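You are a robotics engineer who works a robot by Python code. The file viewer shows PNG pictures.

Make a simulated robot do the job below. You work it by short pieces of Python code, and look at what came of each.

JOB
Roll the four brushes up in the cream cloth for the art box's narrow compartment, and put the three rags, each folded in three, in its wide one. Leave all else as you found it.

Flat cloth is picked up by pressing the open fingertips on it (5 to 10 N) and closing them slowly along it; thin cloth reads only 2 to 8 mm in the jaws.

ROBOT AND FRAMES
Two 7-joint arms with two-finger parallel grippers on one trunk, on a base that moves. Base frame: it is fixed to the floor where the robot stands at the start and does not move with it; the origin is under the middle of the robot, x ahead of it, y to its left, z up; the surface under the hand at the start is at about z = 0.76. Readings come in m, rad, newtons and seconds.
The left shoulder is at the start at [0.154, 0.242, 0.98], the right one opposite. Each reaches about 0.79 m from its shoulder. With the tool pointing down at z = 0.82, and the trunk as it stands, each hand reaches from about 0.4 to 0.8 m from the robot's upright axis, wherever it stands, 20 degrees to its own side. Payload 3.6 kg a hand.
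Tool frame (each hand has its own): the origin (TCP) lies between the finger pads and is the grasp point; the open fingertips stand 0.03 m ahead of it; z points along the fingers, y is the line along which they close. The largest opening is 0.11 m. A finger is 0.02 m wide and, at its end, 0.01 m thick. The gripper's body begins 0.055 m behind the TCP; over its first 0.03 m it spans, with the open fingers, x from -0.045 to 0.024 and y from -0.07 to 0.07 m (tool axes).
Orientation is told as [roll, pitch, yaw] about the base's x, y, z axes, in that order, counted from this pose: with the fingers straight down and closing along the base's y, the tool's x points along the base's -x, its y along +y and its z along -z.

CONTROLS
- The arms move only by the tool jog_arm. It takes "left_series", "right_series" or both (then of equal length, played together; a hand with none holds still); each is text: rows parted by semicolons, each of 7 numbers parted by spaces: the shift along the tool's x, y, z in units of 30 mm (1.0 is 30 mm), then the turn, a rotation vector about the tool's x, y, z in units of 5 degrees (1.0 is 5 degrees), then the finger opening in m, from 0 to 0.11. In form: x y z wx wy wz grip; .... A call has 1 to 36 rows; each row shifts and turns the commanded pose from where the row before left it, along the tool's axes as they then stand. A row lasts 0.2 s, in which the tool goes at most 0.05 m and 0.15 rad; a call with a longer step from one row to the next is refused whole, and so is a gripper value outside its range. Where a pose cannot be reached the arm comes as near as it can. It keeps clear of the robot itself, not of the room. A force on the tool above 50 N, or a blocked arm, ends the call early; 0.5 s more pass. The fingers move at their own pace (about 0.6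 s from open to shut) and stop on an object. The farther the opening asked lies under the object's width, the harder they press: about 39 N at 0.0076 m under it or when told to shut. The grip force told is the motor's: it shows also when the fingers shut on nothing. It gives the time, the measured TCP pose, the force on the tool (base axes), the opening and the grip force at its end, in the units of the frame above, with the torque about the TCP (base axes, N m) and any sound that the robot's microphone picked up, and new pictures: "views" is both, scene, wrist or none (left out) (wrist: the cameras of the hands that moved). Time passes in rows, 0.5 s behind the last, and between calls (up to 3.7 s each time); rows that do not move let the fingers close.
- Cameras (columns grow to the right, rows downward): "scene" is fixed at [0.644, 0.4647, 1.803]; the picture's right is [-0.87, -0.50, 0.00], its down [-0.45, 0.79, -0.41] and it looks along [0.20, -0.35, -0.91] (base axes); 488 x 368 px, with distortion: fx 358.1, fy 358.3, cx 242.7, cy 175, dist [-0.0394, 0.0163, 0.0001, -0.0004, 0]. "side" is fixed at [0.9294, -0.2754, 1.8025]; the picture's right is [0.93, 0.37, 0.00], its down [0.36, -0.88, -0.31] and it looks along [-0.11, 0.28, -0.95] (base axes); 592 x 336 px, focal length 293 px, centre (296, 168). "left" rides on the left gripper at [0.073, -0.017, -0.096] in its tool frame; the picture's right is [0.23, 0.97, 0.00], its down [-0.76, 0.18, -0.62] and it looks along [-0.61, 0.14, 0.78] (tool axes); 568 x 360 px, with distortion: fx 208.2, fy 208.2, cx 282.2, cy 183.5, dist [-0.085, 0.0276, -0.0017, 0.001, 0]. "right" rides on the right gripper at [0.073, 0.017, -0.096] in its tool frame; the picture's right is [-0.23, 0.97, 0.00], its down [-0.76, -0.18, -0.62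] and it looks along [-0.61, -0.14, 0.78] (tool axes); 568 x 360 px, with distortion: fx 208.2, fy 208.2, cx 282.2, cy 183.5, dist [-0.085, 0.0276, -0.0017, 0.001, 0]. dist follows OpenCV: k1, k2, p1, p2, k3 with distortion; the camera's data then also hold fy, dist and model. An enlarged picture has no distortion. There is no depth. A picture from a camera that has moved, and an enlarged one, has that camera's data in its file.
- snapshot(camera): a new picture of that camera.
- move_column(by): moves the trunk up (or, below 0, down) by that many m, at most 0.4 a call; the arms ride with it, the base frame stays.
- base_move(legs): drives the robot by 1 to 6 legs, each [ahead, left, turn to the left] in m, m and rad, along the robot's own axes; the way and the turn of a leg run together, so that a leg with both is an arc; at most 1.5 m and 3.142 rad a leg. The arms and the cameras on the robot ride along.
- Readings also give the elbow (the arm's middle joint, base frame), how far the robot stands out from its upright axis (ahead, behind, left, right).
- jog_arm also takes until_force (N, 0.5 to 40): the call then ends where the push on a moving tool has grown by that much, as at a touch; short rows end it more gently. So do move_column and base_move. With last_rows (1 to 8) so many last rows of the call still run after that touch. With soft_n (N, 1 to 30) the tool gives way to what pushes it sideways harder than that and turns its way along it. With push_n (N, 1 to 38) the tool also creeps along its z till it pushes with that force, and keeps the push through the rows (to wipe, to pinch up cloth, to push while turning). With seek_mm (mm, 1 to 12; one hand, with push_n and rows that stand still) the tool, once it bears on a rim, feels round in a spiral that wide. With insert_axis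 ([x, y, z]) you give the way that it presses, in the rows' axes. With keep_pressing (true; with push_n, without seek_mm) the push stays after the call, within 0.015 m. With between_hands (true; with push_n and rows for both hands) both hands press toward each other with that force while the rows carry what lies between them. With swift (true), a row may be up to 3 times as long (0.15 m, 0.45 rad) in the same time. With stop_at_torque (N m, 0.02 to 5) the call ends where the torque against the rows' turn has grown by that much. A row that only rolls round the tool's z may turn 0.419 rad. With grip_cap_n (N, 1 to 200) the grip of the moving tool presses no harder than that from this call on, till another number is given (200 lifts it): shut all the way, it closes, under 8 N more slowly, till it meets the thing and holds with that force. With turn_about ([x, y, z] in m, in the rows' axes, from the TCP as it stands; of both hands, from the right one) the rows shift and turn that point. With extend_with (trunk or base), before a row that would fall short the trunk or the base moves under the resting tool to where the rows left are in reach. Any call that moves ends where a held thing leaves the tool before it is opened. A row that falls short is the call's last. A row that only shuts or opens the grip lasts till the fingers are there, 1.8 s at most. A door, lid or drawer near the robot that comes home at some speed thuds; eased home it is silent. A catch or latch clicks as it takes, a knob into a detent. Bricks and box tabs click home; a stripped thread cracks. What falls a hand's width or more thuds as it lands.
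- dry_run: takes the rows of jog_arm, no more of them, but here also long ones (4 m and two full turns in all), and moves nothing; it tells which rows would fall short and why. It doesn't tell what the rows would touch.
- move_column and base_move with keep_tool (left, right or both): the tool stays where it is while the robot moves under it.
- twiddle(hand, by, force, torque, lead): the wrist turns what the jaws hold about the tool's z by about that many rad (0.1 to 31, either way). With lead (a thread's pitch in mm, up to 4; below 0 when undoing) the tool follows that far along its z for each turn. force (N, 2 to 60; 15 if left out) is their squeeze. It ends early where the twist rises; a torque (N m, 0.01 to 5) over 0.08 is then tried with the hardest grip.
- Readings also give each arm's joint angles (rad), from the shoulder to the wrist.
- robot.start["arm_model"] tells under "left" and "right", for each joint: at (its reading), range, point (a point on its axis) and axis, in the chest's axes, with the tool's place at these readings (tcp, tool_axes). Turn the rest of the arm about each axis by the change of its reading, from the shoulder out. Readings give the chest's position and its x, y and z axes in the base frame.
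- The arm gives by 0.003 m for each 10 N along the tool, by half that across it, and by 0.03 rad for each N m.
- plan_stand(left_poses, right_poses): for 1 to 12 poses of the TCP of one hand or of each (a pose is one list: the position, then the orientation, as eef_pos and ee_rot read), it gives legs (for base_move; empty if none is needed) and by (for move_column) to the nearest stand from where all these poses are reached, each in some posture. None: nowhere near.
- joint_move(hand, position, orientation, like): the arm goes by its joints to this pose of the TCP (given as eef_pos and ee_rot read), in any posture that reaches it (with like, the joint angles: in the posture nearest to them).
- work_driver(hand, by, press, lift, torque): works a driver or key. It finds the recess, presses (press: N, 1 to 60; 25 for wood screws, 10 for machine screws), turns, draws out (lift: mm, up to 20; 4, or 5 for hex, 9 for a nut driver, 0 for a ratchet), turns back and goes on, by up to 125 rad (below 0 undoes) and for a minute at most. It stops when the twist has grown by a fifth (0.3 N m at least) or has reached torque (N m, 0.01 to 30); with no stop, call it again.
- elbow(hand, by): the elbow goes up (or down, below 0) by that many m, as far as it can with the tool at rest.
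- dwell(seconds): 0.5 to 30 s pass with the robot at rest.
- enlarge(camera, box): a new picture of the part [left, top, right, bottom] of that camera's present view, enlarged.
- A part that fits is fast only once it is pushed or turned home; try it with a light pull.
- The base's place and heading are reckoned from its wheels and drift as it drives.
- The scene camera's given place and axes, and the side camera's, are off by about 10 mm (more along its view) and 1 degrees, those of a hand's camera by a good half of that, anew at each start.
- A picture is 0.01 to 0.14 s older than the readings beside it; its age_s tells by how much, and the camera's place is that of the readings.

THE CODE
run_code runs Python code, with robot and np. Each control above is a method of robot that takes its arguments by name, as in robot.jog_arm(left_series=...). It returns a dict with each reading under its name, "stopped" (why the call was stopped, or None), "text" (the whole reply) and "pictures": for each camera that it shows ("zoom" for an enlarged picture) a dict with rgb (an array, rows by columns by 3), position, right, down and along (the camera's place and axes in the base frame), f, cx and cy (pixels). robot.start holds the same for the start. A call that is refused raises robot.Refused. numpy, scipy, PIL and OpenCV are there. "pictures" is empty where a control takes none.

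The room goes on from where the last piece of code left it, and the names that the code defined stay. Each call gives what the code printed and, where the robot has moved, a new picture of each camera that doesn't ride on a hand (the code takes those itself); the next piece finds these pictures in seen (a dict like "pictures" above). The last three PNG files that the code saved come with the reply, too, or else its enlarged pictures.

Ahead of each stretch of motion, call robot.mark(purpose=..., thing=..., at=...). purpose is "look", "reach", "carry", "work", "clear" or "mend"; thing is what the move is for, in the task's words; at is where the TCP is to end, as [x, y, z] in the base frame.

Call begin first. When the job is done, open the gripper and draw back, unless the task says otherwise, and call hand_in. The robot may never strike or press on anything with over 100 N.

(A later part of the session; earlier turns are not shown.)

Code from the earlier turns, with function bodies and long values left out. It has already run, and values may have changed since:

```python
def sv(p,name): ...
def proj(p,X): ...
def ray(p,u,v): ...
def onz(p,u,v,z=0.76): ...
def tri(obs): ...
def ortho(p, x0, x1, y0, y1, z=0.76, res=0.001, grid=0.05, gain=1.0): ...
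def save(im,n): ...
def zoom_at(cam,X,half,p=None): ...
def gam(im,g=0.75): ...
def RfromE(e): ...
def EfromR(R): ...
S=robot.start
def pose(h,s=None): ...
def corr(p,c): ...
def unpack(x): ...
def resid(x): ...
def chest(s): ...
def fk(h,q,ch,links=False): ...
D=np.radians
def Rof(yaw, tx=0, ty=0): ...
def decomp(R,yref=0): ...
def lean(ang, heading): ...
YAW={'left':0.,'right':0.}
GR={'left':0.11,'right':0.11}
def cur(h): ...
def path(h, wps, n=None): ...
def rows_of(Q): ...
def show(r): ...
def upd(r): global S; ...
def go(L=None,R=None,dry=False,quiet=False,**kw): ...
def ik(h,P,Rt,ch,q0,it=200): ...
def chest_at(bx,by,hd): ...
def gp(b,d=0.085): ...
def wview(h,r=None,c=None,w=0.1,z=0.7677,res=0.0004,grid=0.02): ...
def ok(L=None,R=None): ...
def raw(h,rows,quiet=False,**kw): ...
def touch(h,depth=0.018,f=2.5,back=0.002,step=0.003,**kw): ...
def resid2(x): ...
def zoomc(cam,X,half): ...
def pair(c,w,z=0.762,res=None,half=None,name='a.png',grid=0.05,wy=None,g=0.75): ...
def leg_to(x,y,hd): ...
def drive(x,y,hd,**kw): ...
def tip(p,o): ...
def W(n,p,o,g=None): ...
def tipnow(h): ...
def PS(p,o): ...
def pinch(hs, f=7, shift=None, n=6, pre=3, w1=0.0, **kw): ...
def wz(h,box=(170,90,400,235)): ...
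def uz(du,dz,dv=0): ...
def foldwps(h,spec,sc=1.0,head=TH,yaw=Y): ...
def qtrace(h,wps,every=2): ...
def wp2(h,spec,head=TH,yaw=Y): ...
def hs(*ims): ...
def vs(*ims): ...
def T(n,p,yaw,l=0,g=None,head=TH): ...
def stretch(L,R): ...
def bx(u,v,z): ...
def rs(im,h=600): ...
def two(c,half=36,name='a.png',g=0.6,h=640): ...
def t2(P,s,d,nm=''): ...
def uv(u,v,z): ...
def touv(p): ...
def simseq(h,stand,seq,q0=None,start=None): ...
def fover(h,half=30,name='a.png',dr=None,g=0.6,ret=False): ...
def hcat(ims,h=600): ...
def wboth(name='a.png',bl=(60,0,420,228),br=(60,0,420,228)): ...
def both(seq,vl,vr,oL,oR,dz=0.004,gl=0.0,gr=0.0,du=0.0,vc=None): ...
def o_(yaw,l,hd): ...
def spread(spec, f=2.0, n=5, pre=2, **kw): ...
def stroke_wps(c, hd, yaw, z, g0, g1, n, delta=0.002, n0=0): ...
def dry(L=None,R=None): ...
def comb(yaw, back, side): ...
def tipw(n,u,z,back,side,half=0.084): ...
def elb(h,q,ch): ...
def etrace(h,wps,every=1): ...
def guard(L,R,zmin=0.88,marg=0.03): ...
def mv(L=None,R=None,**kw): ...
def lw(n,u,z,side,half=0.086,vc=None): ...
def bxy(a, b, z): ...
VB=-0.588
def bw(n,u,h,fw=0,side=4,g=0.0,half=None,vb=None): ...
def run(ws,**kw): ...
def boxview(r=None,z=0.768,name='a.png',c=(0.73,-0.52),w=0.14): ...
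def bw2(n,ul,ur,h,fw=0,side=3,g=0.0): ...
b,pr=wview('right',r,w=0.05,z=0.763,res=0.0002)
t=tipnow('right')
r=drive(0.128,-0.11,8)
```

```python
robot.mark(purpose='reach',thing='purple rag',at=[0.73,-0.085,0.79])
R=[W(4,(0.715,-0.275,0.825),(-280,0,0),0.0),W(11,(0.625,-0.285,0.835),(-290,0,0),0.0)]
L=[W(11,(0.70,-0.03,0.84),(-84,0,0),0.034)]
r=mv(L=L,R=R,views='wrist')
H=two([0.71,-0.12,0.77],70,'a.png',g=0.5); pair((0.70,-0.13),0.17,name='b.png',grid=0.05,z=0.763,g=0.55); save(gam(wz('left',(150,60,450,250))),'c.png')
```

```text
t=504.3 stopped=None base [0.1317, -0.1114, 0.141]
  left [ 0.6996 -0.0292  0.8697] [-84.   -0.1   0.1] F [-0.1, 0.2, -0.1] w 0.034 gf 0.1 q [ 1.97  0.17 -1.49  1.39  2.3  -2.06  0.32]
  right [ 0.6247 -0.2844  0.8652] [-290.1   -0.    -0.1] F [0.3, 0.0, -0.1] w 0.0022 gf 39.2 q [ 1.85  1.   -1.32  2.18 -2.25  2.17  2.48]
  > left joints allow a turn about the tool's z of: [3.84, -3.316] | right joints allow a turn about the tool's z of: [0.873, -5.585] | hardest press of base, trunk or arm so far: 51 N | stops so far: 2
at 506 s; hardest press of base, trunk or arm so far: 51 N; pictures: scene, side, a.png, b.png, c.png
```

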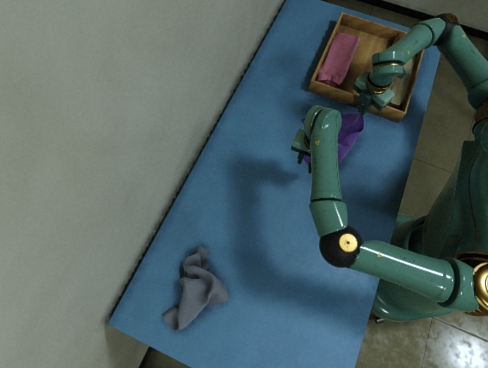

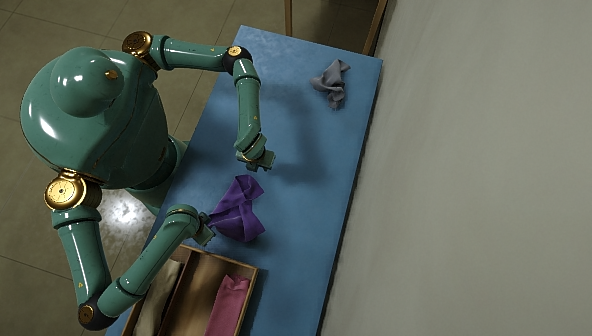

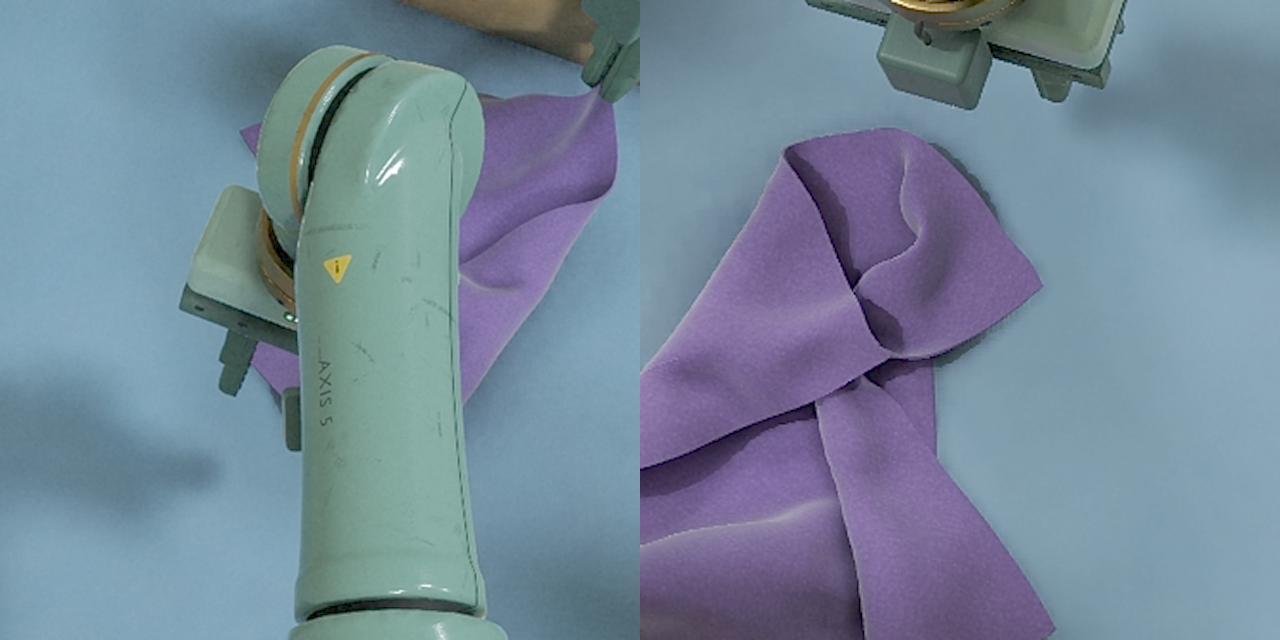

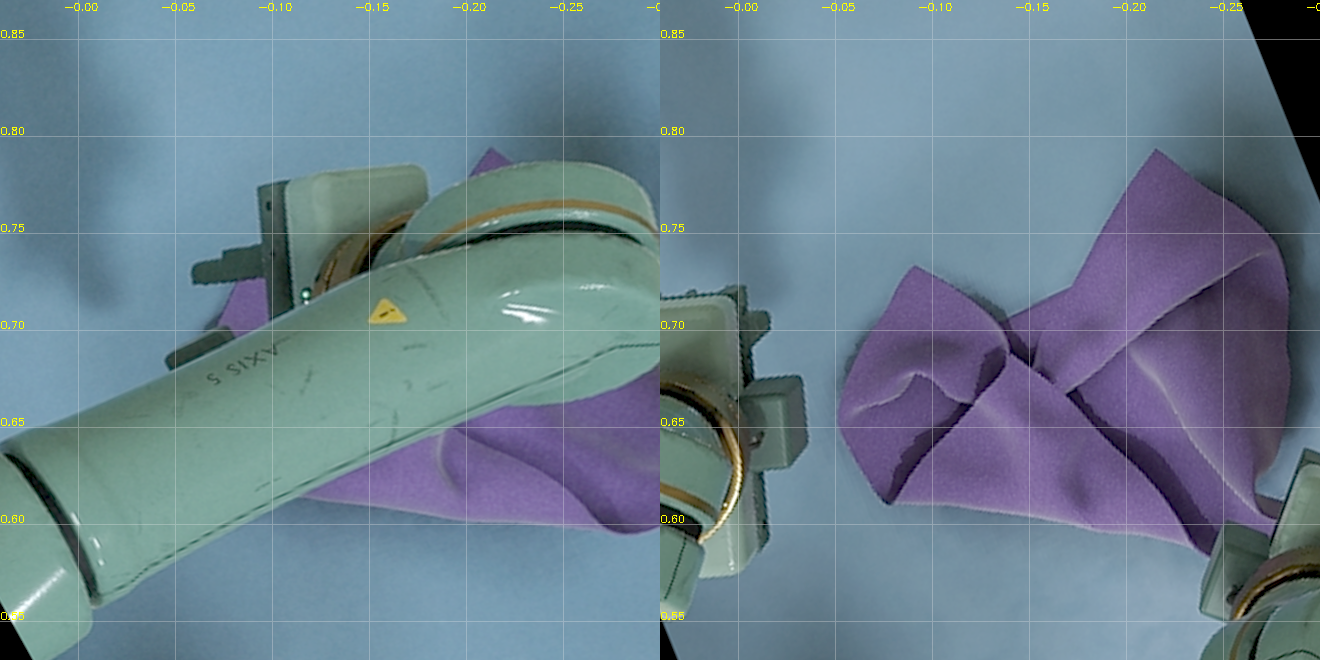

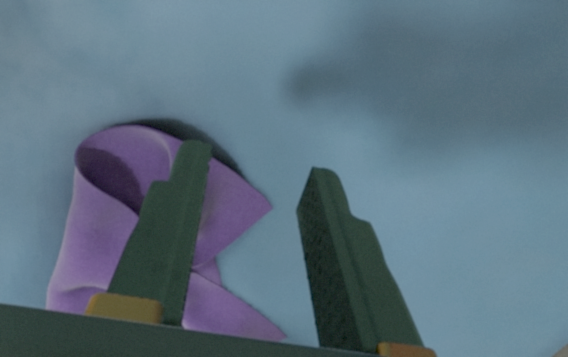

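```python
robot.mark(purpose='reach',thing='purple rag',at=[0.77,-0.205,0.79])
r=drive(0.135,-0.18,0,keep_tool='right')
YAW['left']=float(np.degrees(S['left_ee_rot'][2])); print(YAW,S['left_elbow'],S['right_elbow'])
r=mv(L=[W(9,(0.772,-0.202,0.80),(-121,0,0),0.033)],views='wrist')
a,pl=wview('left',r,w=0.06,z=0.759,res=0.0002)
save(hcat([a,wz('left')]),'a.png')
```

```text
t=508.1 stopped=None base [0.1324, -0.177, -0.007]
  left [ 0.7083 -0.1808  0.8697] [-92.1  -0.1   0.1] F [0.4, -0.1, -0.3] w 0.034 gf 0.1 q [ 1.97  0.17 -1.49  1.4   2.3  -2.06  0.32]
  right [ 0.6256 -0.2865  0.8651] [-290.1   -0.1   -0.1] F [-0.2, -0.3, 0.0] w 0.0022 gf 39.0 q [ 1.87  0.54 -1.37  1.97 -2.31  2.19  2.57]
  > hardest press of base, trunk or arm so far: 51 N | stops so far: 2
{'left': -92.13161345703638, 'right': np.float64(-290.09903440240413)} [0.5861, 0.0809, 1.0303] [0.5539, -0.5609, 1.003]
t=510.6 stopped=None base [0.1324, -0.1769, -0.005]
  left [ 0.7723 -0.2009  0.8301] [-120.9    0.     0.3] F [0.4, -0.1, -0.1] w 0.034 gf 0.0 q [ 1.83 -0.04 -1.34  0.94  2.08 -2.11 -0.43]
  right [ 0.6254 -0.2862  0.8653] [-290.1   -0.1   -0.1] F [0.0, 0.1, -0.1] w 0.0022 gf 39.4 q [ 1.87  0.54 -1.36  1.97 -2.31  2.19  2.57]
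  > left joints allow a turn about the tool's z of: [2.793, -3.84] | hardest press of base, trunk or arm so far: 51 N | stops so far: 2
at 511 s; hardest press of base, trunk or arm so far: 51 N; pictures: scene, side, a.png
```

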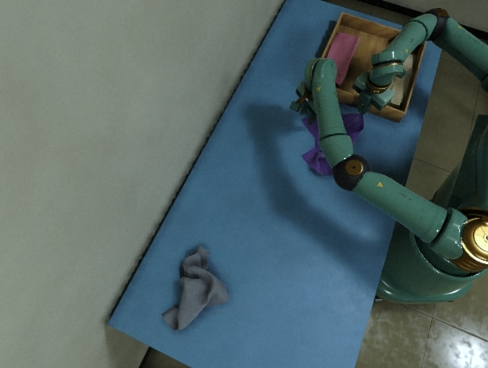

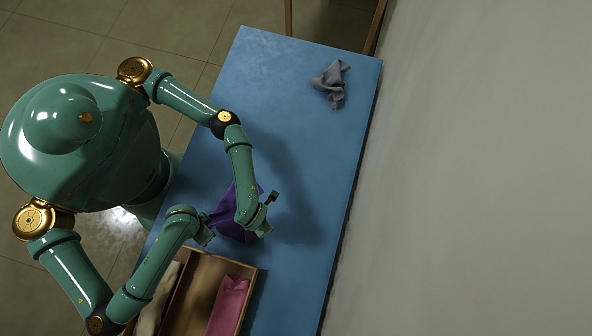

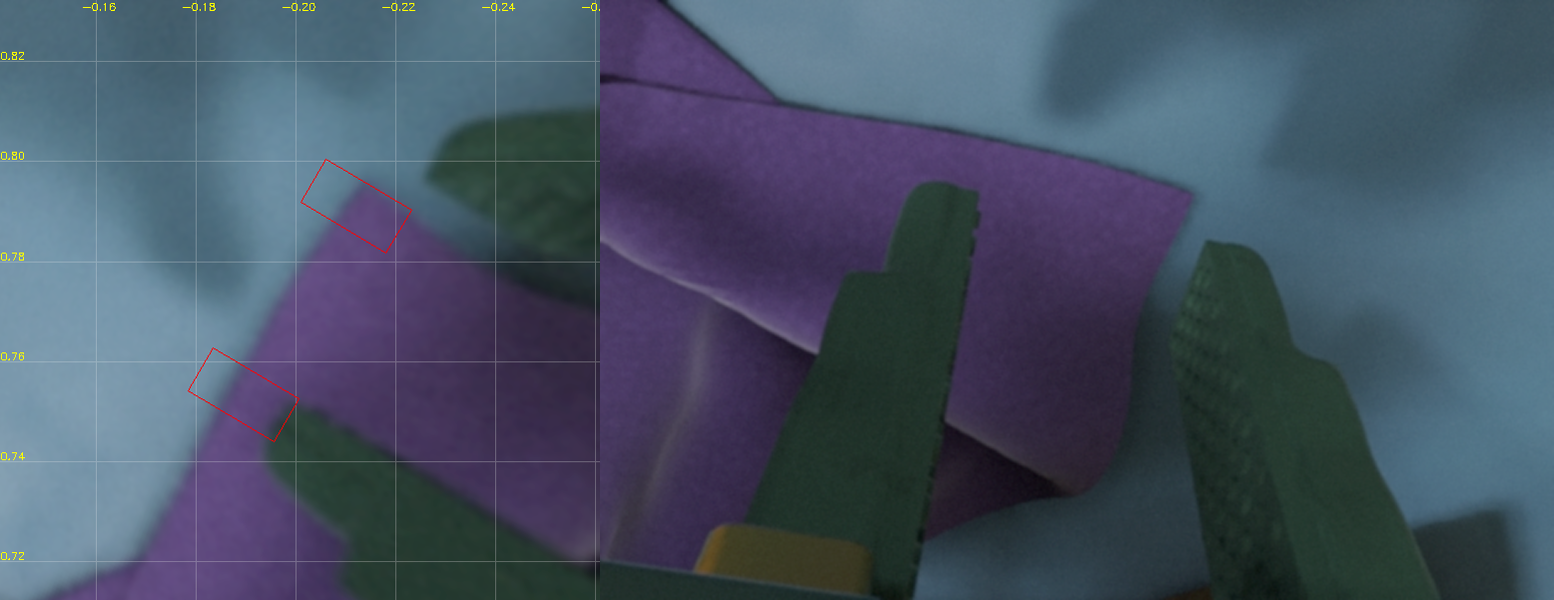

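```python
r=mv(L=[W(4,(0.7698,-0.2038,0.761),(-120.5,0,0),0.034)],views='wrist'); z0=wz('left')
r=pinch(['left'],f=7,pre=3,n=9)
save(hcat([z0,wz('left')],480),'a.png')
```

```text
t=511.9 stopped=None base [0.1324, -0.1769, -0.005]
  left [ 0.7697 -0.2046  0.7908] [-120.8   -0.2   -0.5] F [0.1, -0.2, -0.3] w 0.034 gf 0.1 q [ 1.75 -0.04 -1.35  0.96  1.97 -2.02 -0.47]
  right [ 0.6254 -0.2862  0.8653] [-290.1   -0.1   -0.1] F [-0.1, -0.2, -0.1] w 0.0022 gf 38.9 q [ 1.87  0.54 -1.37  1.97 -2.31  2.19  2.57]
  > left joints allow a turn about the tool's z of: [2.618, -3.84] | hardest press of base, trunk or arm so far: 51 N | stops so far: 2
t=514.8 stopped=None base [0.1324, -0.1769, -0.007]
  left [ 0.7693 -0.2046  0.7873] [-120.6    0.    -0.2] F [0.5, -0.2, 6.3] w 0.0024 gf 34.1 q [ 1.74 -0.04 -1.35  0.94  1.97 -2.02 -0.47]
  right [ 0.6249 -0.2863  0.8655] [-290.1   -0.1   -0.1] F [0.1, -0.1, -0.2] w 0.0022 gf 38.8 q [ 1.87  0.54 -1.37  1.97 -2.31  2.19  2.57]
  > left joints allow a turn about the tool's z of: [2.618, -3.84] | hardest press of base, trunk or arm so far: 51 N | stops so far: 2
at 515 s; hardest press of base, trunk or arm so far: 51 N; pictures: scene, side, a.png
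```

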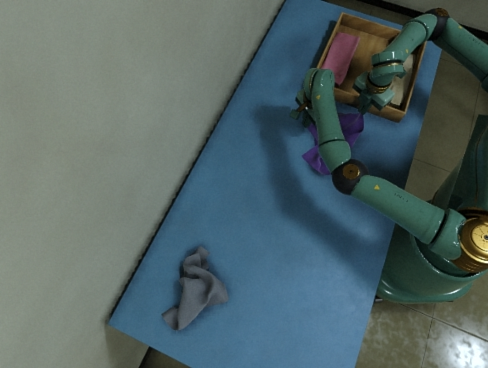

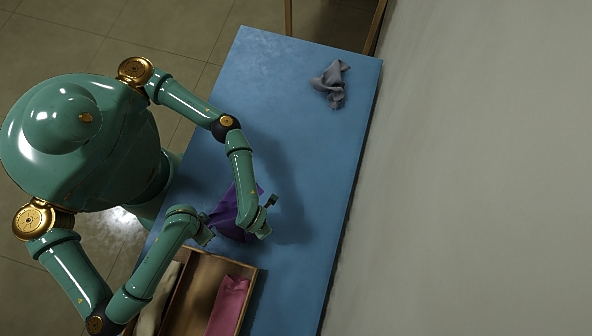

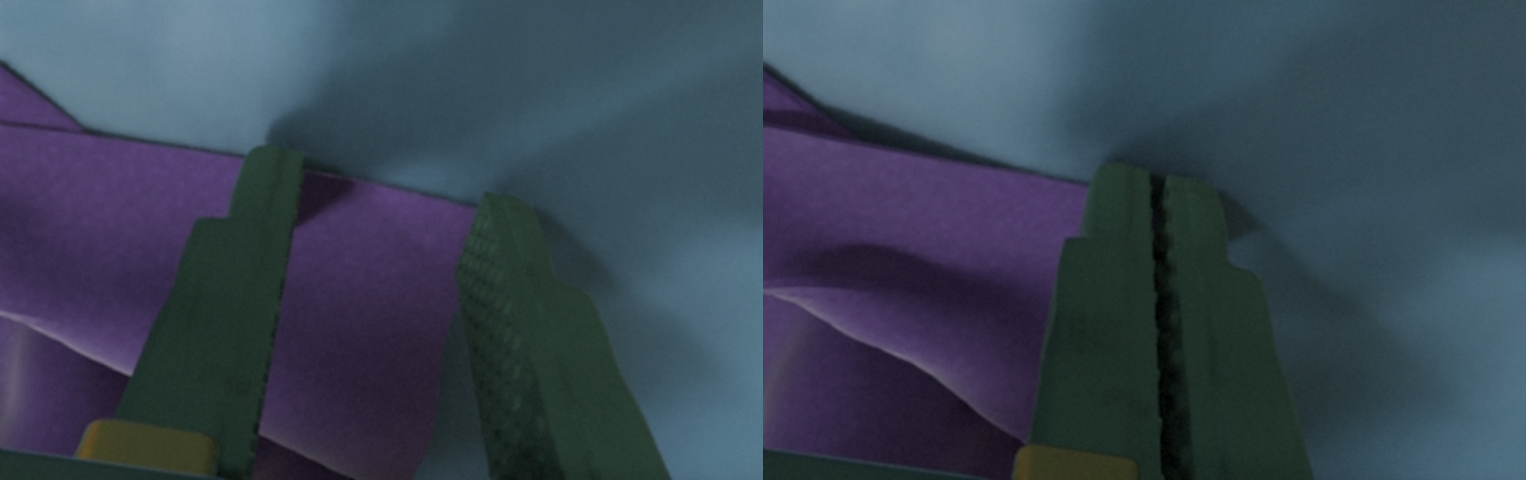

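```python
YC=-0.14
def hw(n,x,z,half,fw=0,side=0,g=0.0,yc=None,hd=0,dz=0.004):
    yc=YC if yc is None else yc; e=np.array([-np.sin(D(hd)),np.cos(D(hd)),0]); c=np.array([x,yc,z])
    oL=(hd-90,*(np.array(lean(side,hd-90))+lean(fw,hd))); oR=(hd-270,*(np.array(lean(side,hd+90))+lean(fw,hd)))
    return W(n,c+e*half,oL,g),W(n,c-e*half+[0,0,dz],oR,g)
robot.mark(purpose='work',thing='purple rag',at=[0.60,YC,1.06])
e=hw(17,0.60,1.035,0.112,14,14)
L=[W(4,(0.765,-0.19,0.83),(-117,0,0),0.0),W(10,(0.71,-0.095,0.94),(-102,*lean(10,-50)),0.0),e[0]]
R=[W(4,(0.62,-0.28,0.86),(-288,0,0),0.0),W(10,(0.61,-0.265,0.95),(-279,*lean(10,50)),0.0),e[1]]
r=mv(L=L,R=R,views='wrist')
save(gam(np.hstack([r['pictures']['left']['rgb'],r['pictures']['right']['rgb']]),0.55),'a.png'); H=two([0.60,YC,0.92],85,'b.png',g=0.5)
```

```text
t=518.7 stopped=None base [0.1324, -0.1769, -0.005]
  left [ 0.5926 -0.0208  1.0592] [-90.1 -13.7 -14.1] F [0.4, 0.0, 0.1] w 0.0024 gf 34.5 q [ 2.37  0.86 -1.27  2.07  2.67 -2.05  0.46]
  right [ 0.5938 -0.2593  1.0674] [-270.1   14.1  -13.7] F [0.0, -0.1, -0.2] w 0.0022 gf 38.8 q [ 2.21  0.52 -1.08  1.96 -2.1   2.24  2.32]
  > left joints allow a turn about the tool's z of: [3.84, -2.967] | right joints allow a turn about the tool's z of: [1.047, -5.411] | hardest press of base, trunk or arm so far: 51 N | stops so far: 2
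at 520 s; hardest press of base, trunk or arm so far: 51 N; pictures: scene, side, a.png, b.png
```

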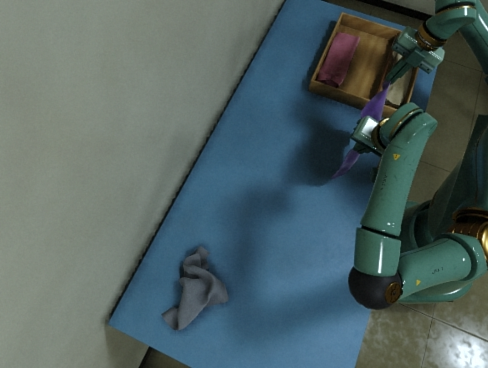

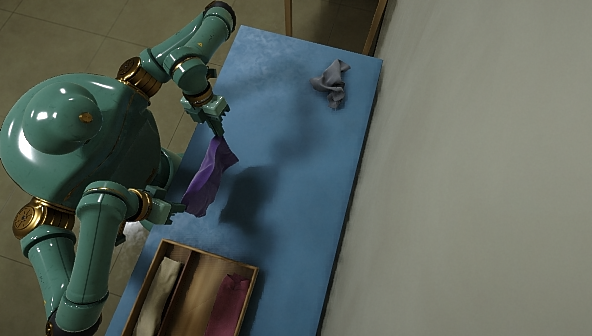

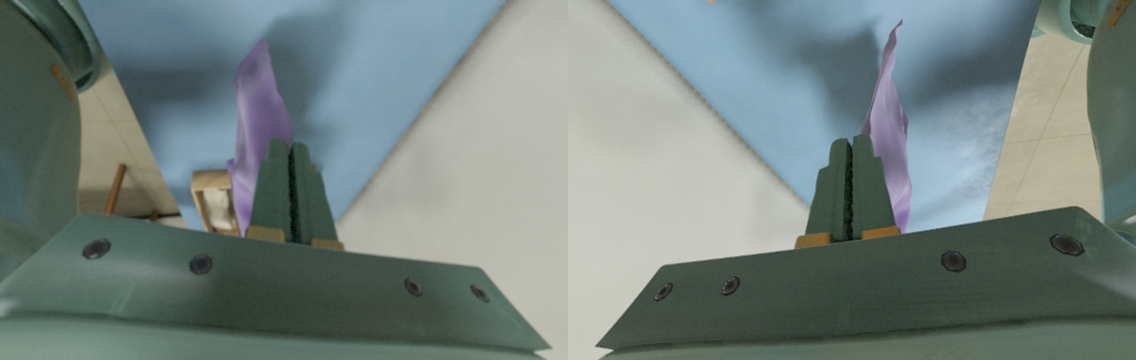

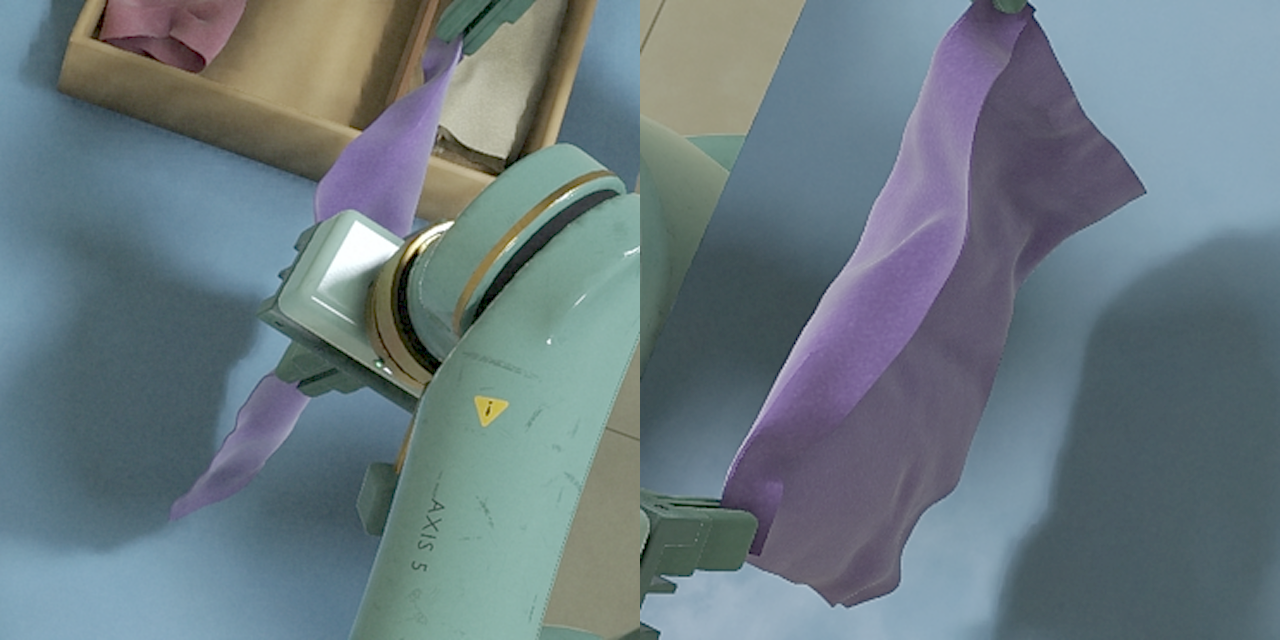

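```python
robot.mark(purpose='work',thing='purple rag',at=[0.815,YC,0.80])
r=run([hw(4,0.545,1.01,0.116,8,12),hw(7,0.555,0.975,0.117,6,10),hw(12,0.63,0.91,0.118,6,7),hw(17,0.72,0.84,0.118,6,4),hw(22,0.79,0.79,0.118,4,2),hw(25,0.815,0.772,0.118,2,0)],views='wrist')
save(gam(np.hstack([r['pictures']['left']['rgb'],r['pictures']['right']['rgb']]),0.55),'a.png'); pair((0.70,YC),0.18,name='b.png',g=0.55)
```

```text
t=526.7 stopped=None base [0.1324, -0.1769, -0.005]
  left [ 0.8136 -0.023   0.8022] [-90.1  -0.4  -2. ] F [0.0, 0.2, 0.1] w 0.0024 gf 34.8 q [ 1.78  0.39 -1.36  1.13  2.03 -1.99 -0.19]
  right [ 0.8144 -0.2579  0.8064] [-269.9    0.    -2.5] F [-0.1, 0.1, -0.1] w 0.0022 gf 38.7 q [ 1.87  0.16 -1.52  0.97 -2.26  1.88  1.78]
  > left joints allow a turn about the tool's z of: [2.967, -3.665] | right joints allow a turn about the tool's z of: [1.396, -4.887] | hardest press of base, trunk or arm so far: 51 N | stops so far: 2
at 528 s; hardest press of base, trunk or arm so far: 51 N; pictures: scene, side, a.png, b.png
```

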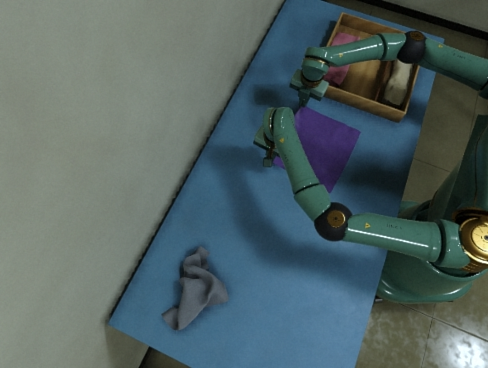

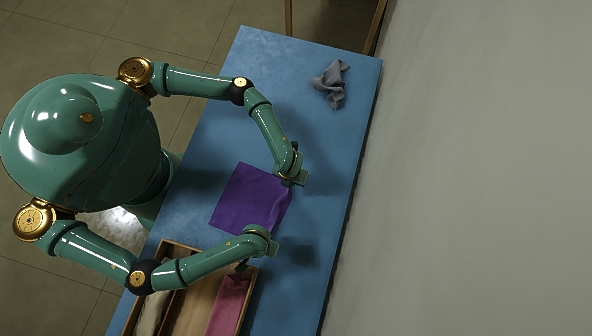

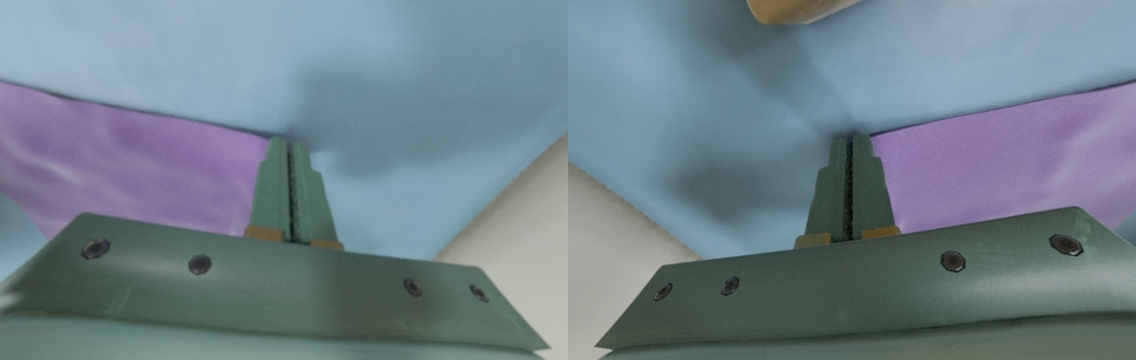

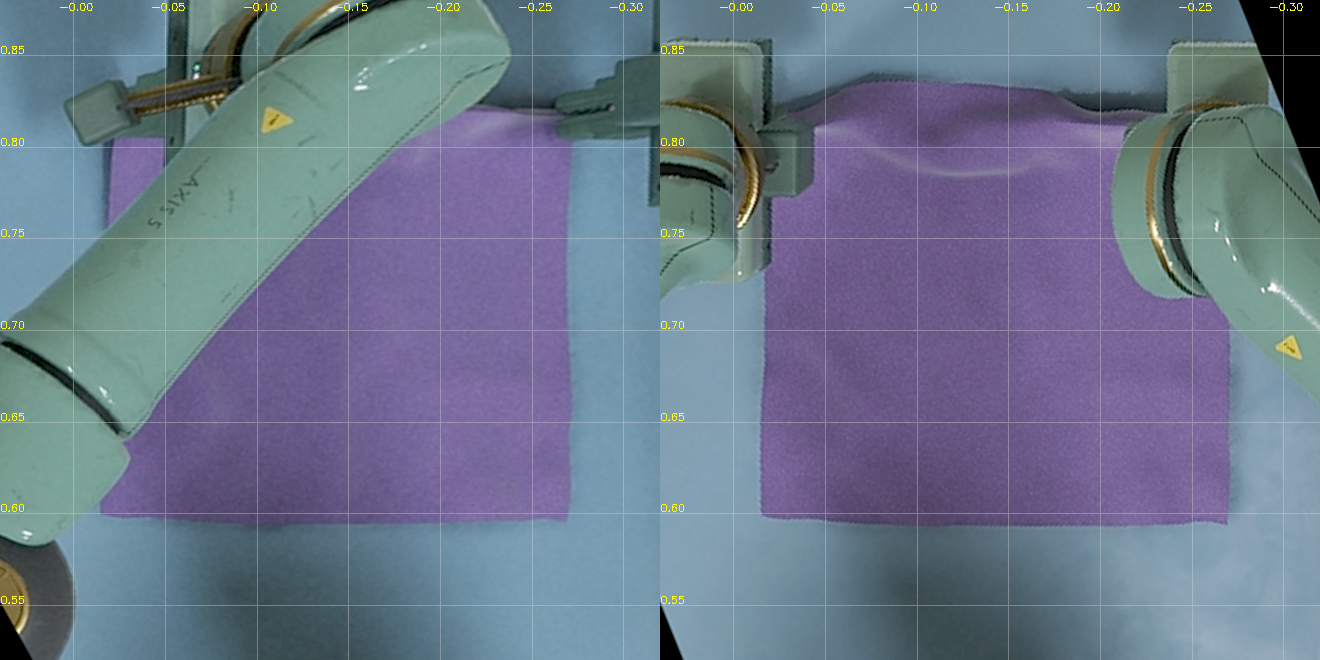

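```python
robot.mark(purpose='clear',thing='purple rag',at=[0.82,YC,0.79])
r=run([hw(3,0.809,0.762,0.118)])
r=spread({'left':(0.034,(0.016,0)),'right':(0.034,(0.016,0))},f=3,n=5,pre=2)
robot.mark(purpose='reach',thing='purple rag',at=[0.77,YC,0.79])
r=run([hw(2,0.823,0.776,0.118,g=0.034),hw(6,0.772,0.782,0.117,g=0.034)],views='wrist')
a,pl=wview('left',r,w=0.1,z=0.758); b,pr=wview('right',r,w=0.1,z=0.763)
save(gam(hcat([a,b]),0.7),'a.png'); pair((0.73,YC),0.16,name='b.png',g=0.55)
```

```text
t=529.5 stopped=None base [0.1324, -0.1769, -0.005]
  left [ 0.8095 -0.022   0.7919] [-89.8   0.   -0.2] F [0.2, -0.4, 0.1] w 0.0024 gf 34.0 q [ 1.77  0.38 -1.37  1.11  2.04 -2.   -0.18]
  right [ 0.8091 -0.2583  0.7959] [-270.1    0.     0.4] F [0.1, -0.2, -0.1] w 0.0022 gf 38.9 q [ 1.86  0.14 -1.53  0.93 -2.24  1.9   1.74]
  > left joints allow a turn about the tool's z of: [2.967, -3.665] | right joints allow a turn about the tool's z of: [1.396, -4.712] | hardest press of base, trunk or arm so far: 51 N | stops so far: 2
t=531.5 stopped=None base [0.1324, -0.1769, -0.007]
  left [ 0.8248 -0.022   0.7866] [-89.7  -0.1   0.1] F [0.5, 0.2, 1.8] w 0.0343 gf 0.0 q [ 1.76  0.32 -1.36  0.98  2.01 -1.99 -0.27]
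  right [ 0.8248 -0.2581  0.7948] [-270.1   -0.3    0.2] F [-0.7, -0.5, 3.6] w 0.0335 gf 0.1 q [ 1.86  0.07 -1.54  0.77 -2.23  1.89  1.66]
  > left joints allow a turn about the tool's z of: [2.793, -3.665] | right joints allow a turn about the tool's z of: [1.396, -4.712] | hardest press of base, trunk or arm so far: 51 N | stops so far: 2
t=533.2 stopped=None base [0.1324, -0.1769, -0.005]
  left [ 0.7716 -0.0222  0.811 ] [-90.1   0.1  -0.2] F [0.1, -0.1, 0.0] w 0.0343 gf 0.0 q [ 1.8   0.48 -1.4   1.37  2.12 -2.05 -0.02]
  right [ 0.7726 -0.2575  0.8142] [-270.1    0.3    0.2] F [0.3, -0.2, -0.2] w 0.0338 gf 0.1 q [ 1.88  0.26 -1.52  1.21 -2.25  1.94  1.89]
  > left joints allow a turn about the tool's z of: [3.316, -3.491] | right joints allow a turn about the tool's z of: [1.396, -4.887] | hardest press of base, trunk or arm so far: 51 N | stops so far: 2
at 533 s; hardest press of base, trunk or arm so far: 51 N; pictures: scene, side, a.png, b.png
```

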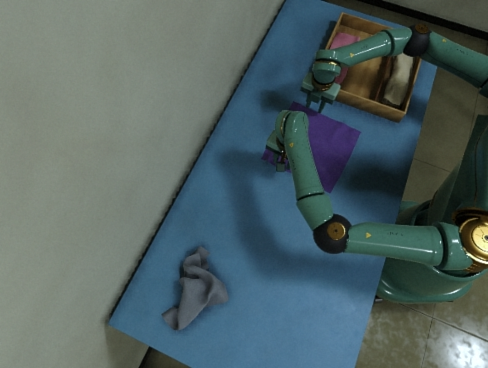

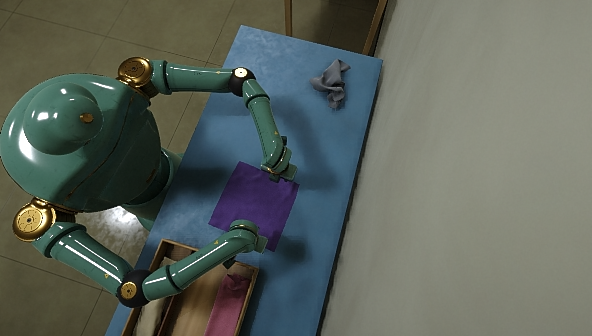

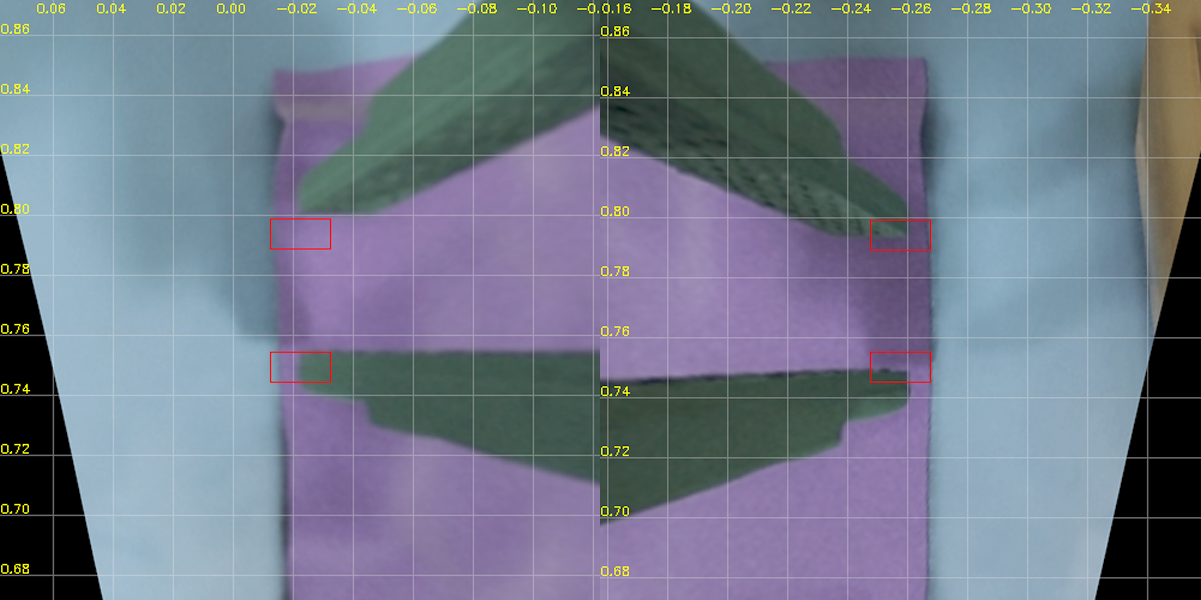

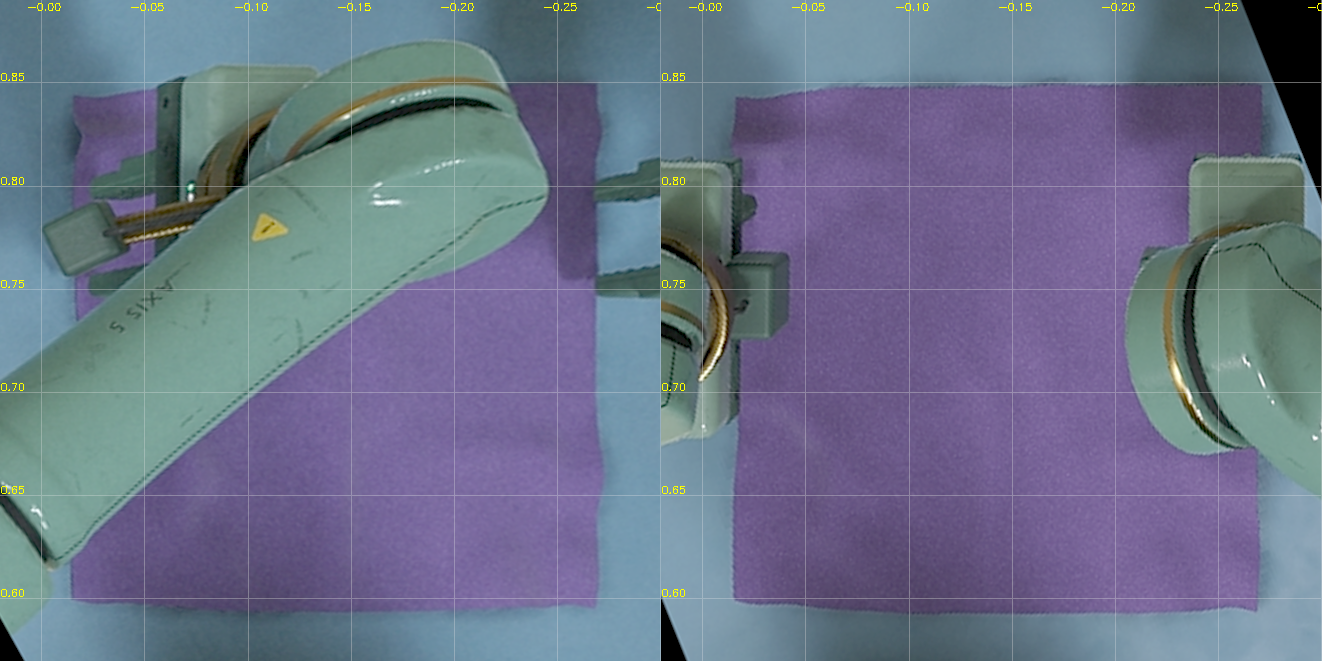

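```python
r=mv(L=[W(4,(0.7685,-0.025,0.760),(-90,0,0),0.034)],R=[W(4,(0.770,-0.255,0.7665),(-270,0,0),0.034)])
r=pinch(['left','right'],f=7,pre=3,n=9)
assert all(0.001<S[h+'_gripper_width']<0.008 for h in ('left','right'))
SP=0.23
robot.mark(purpose='carry',thing='purple rag',at=[0.76,-0.2,1.03])
r=run([hw(4,0.765,0.82,0.115),hw(9,0.745,0.93,0.115,6,3,yc=-0.17),hw(13,0.745,1.005,0.115,10,6,yc=-0.215)],views='wrist')
save(gam(np.hstack([r['pictures']['left']['rgb'],r['pictures']['right']['rgb']]),0.55),'a.png'); H=two([0.745,-0.215,0.92],75,'b.png',g=0.5)
```

```text
t=534.4 stopped=None base [0.1324, -0.1769, -0.005]
  left [ 0.7686 -0.0258  0.7901] [-90.2   0.1  -0.2] F [0.4, 0.1, -0.2] w 0.0343 gf 0.0 q [ 1.75  0.48 -1.4   1.38  2.07 -2.   -0.03]
  right [ 0.7694 -0.2548  0.7968] [-270.    -0.2   -0. ] F [0.2, -0.2, 0.0] w 0.0338 gf 0.0 q [ 1.85  0.25 -1.53  1.22 -2.26  1.92  1.92]
  > left joints allow a turn about the tool's z of: [3.316, -3.491] | right joints allow a turn about the tool's z of: [1.396, -5.061] | hardest press of base, trunk or arm so far: 51 N | stops so far: 2
t=538.6 stopped=stopped in row 11 (right hand): the held thing left the tool; the commanded pose is now the measured one base [0.1324, -0.1769, -0.005]
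  left [ 0.7693 -0.0258  0.7879] [-89.8  -0.3  -0. ] F [0.2, -0.8, 1.7] w 0.0035 gf 0.4 q [ 1.75  0.48 -1.39  1.37  2.07 -2.   -0.04]
  right [ 0.77   -0.2541  0.7948] [-269.8    0.2   -0.5] F [0.3, 0.3, 1.2] w 0.0032 gf 0.9 q [ 1.84  0.25 -1.52  1.23 -2.27  1.9   1.92]
  > left joints allow a turn about the tool's z of: [3.316, -3.491] | right joints allow a turn about the tool's z of: [1.396, -5.061] | hardest press of base, trunk or arm so far: 51 N | stops so far: 2 | stopped in row 11 (right hand): the held thing left the tool; the commanded pose is now the measured one
t=541.7 stopped=None base [0.1324, -0.1769, -0.005]
  left [ 0.7405 -0.0973  1.0331] [-89.9  -6.   -9.9] F [0.2, -0.3, -0.4] w 0.0014 gf 38.3 q [ 2.26  0.38 -1.39  1.38  2.49 -2.18  0.25]
  right [ 0.74   -0.3334  1.0374] [-270.     5.9   -9.9] F [0.0, 0.2, -0.3] w 0.0022 gf 38.9 q [ 2.29  0.53 -1.43  1.44 -2.13  2.17  1.77]
  > left joints allow a turn about the tool's z of: [3.665, -3.316] | right joints allow a turn about the tool's z of: [1.571, -4.887] | hardest press of base, trunk or arm so far: 51 N | stops so far: 2
at 543 s; hardest press of base, trunk or arm so far: 51 N; pictures: scene, side, a.png, b.png
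```

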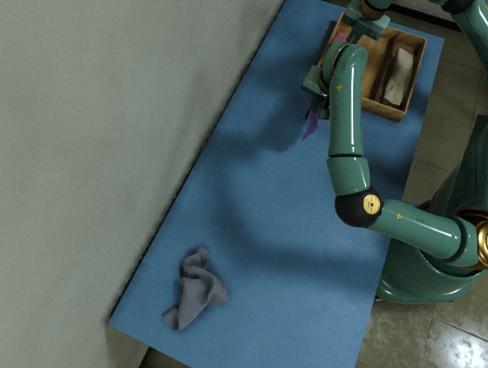

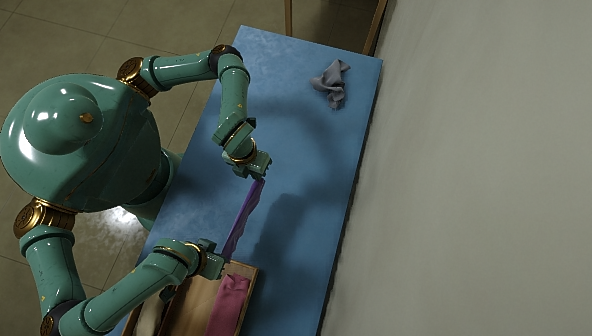

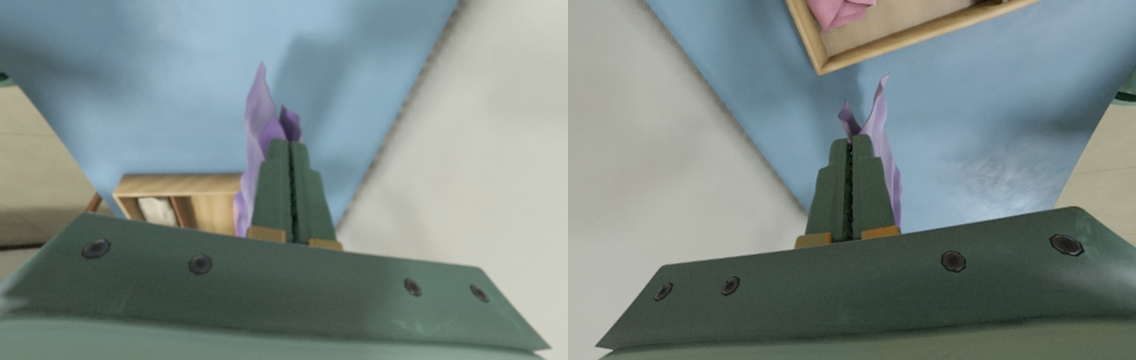

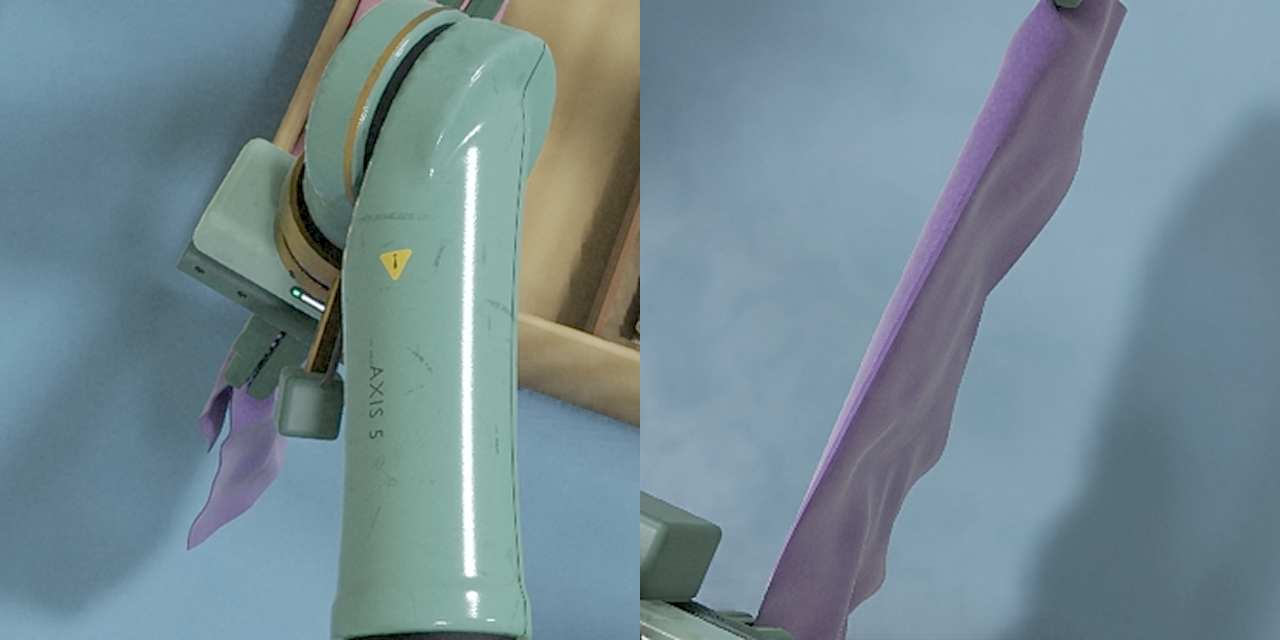

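```python
tb=uv(0.10,-0.548,0)
robot.mark(purpose='carry',thing='purple rag',at=bx(0.715,VB,1.035).tolist())
r=drive(tb[0],tb[1],5.5)
print(touv(tipnow('left')),touv(tipnow('right')))
a,pl=wview('left',c=(0.72,-0.45),w=0.17,z=0.818,res=0.0006,grid=0.05); b,pr=wview('right',c=(0.74,-0.6),w=0.17,z=0.822,res=0.0006,grid=0.05)
save(hcat([a,b]),'a.png'); save(gam(np.hstack([pl['rgb'],pr['rgb']])),'b.png')
```

```text
t=546.7 stopped=None base [0.1538, -0.5441, 0.099]
  left [ 0.7495 -0.3897  1.0333] [-83.9  -5.  -10.5] F [-0.1, -0.3, -0.3] w 0.0014 gf 38.8 q [ 2.26  0.38 -1.39  1.38  2.49 -2.18  0.25]
  right [ 0.7747 -0.6246  1.0377] [-264.     7.1   -9.3] F [0.0, 0.3, -0.3] w 0.0022 gf 39.6 q [ 2.29  0.53 -1.43  1.44 -2.13  2.17  1.77]
  > hardest press of base, trunk or arm so far: 51 N | stops so far: 2
[ 0.7139 -0.4628] [ 0.7164 -0.6928]
at 548 s; hardest press of base, trunk or arm so far: 51 N; pictures: scene, side, a.png, b.png
```

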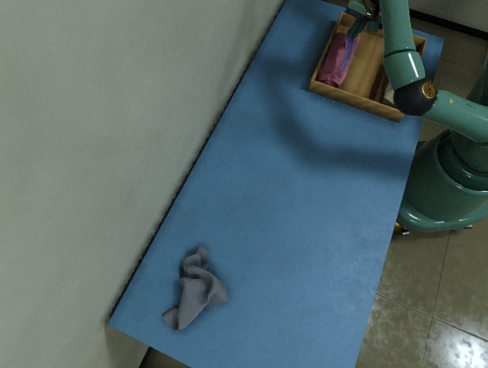

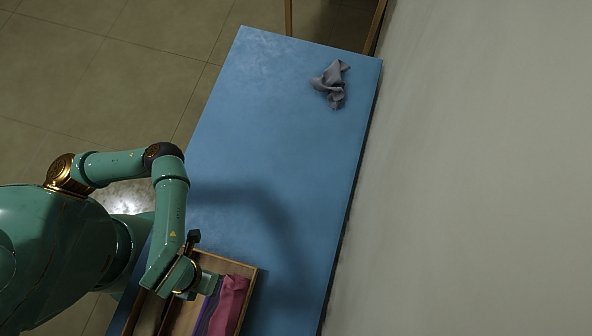

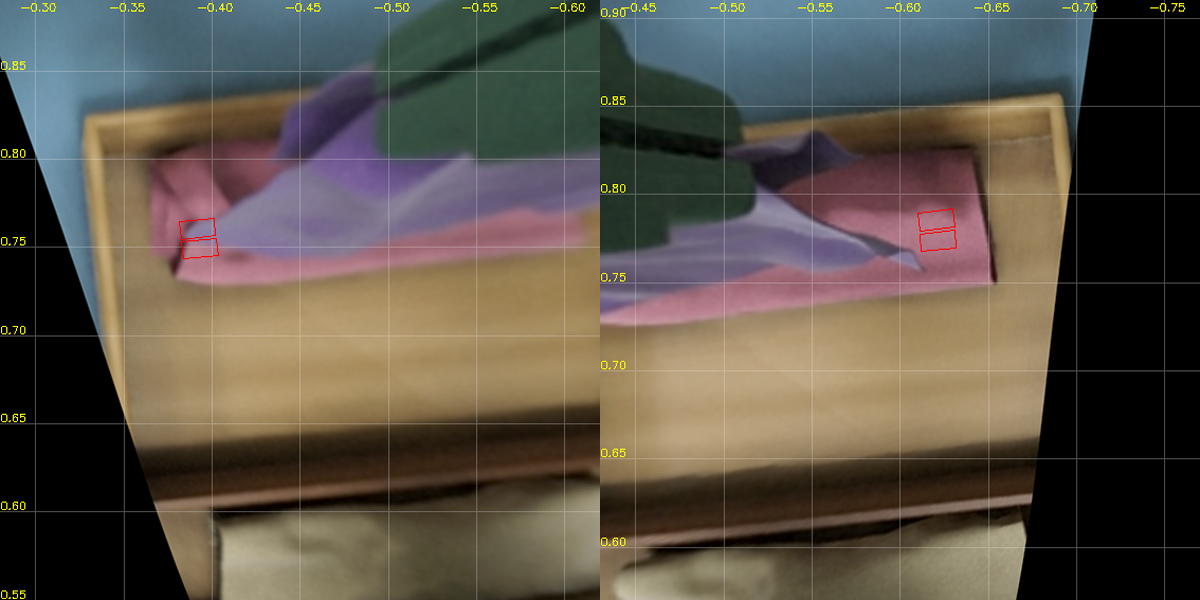

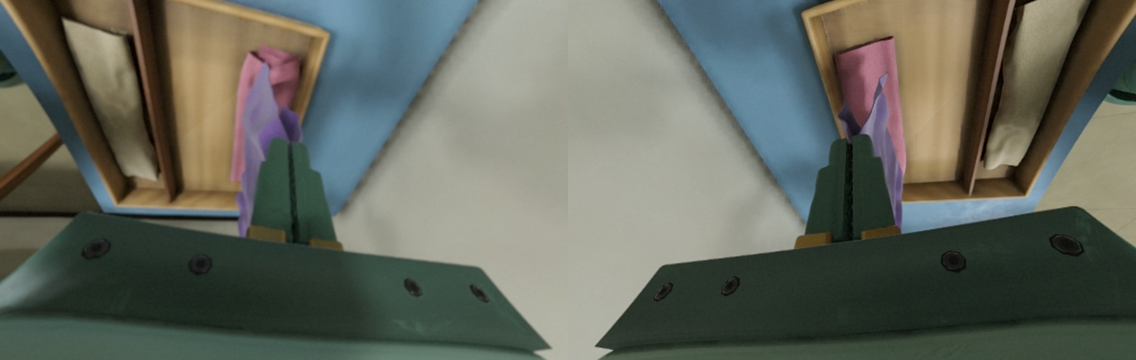

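```python
DU=0.0; VB=-0.586
robot.mark(purpose='work',thing='purple rag',at=bx(0.564,VB,0.90).tolist())
r=run([bw(4,0.735,0.185,8,6),bw(7,0.715,0.15,4,5),bw(12,0.645,0.12,0,5),bw(18,0.566,0.10,-6,5)],views='wrist')
boxview(r,name='a.png',c=(0.68,-0.52),w=0.12); zl,zr=wboth('b.png',(200,20,460,185),(110,20,370,185))
```

```text
t=552.8 stopped=None base [0.1537, -0.5439, 0.099]
  left [ 0.6115 -0.4115  0.8955] [-84.4  -5.5   5.2] F [0.2, -0.3, 0.0] w 0.0014 gf 39.7 q [ 2.07  0.54 -1.5   1.96  2.49 -1.94  0.5 ]
  right [ 0.6332 -0.646   0.8995] [-264.2    4.2    6.3] F [0.0, -0.2, -0.1] w 0.0022 gf 39.0 q [ 1.96  0.76 -1.34  2.06 -2.04  2.14  2.17]
  > left joints allow a turn about the tool's z of: [4.189, -3.316] | right joints allow a turn about the tool's z of: [1.222, -5.236] | hardest press of base, trunk or arm so far: 51 N | stops so far: 2
at 553 s; hardest press of base, trunk or arm so far: 51 N; pictures: scene, side, a.png, b.png
```

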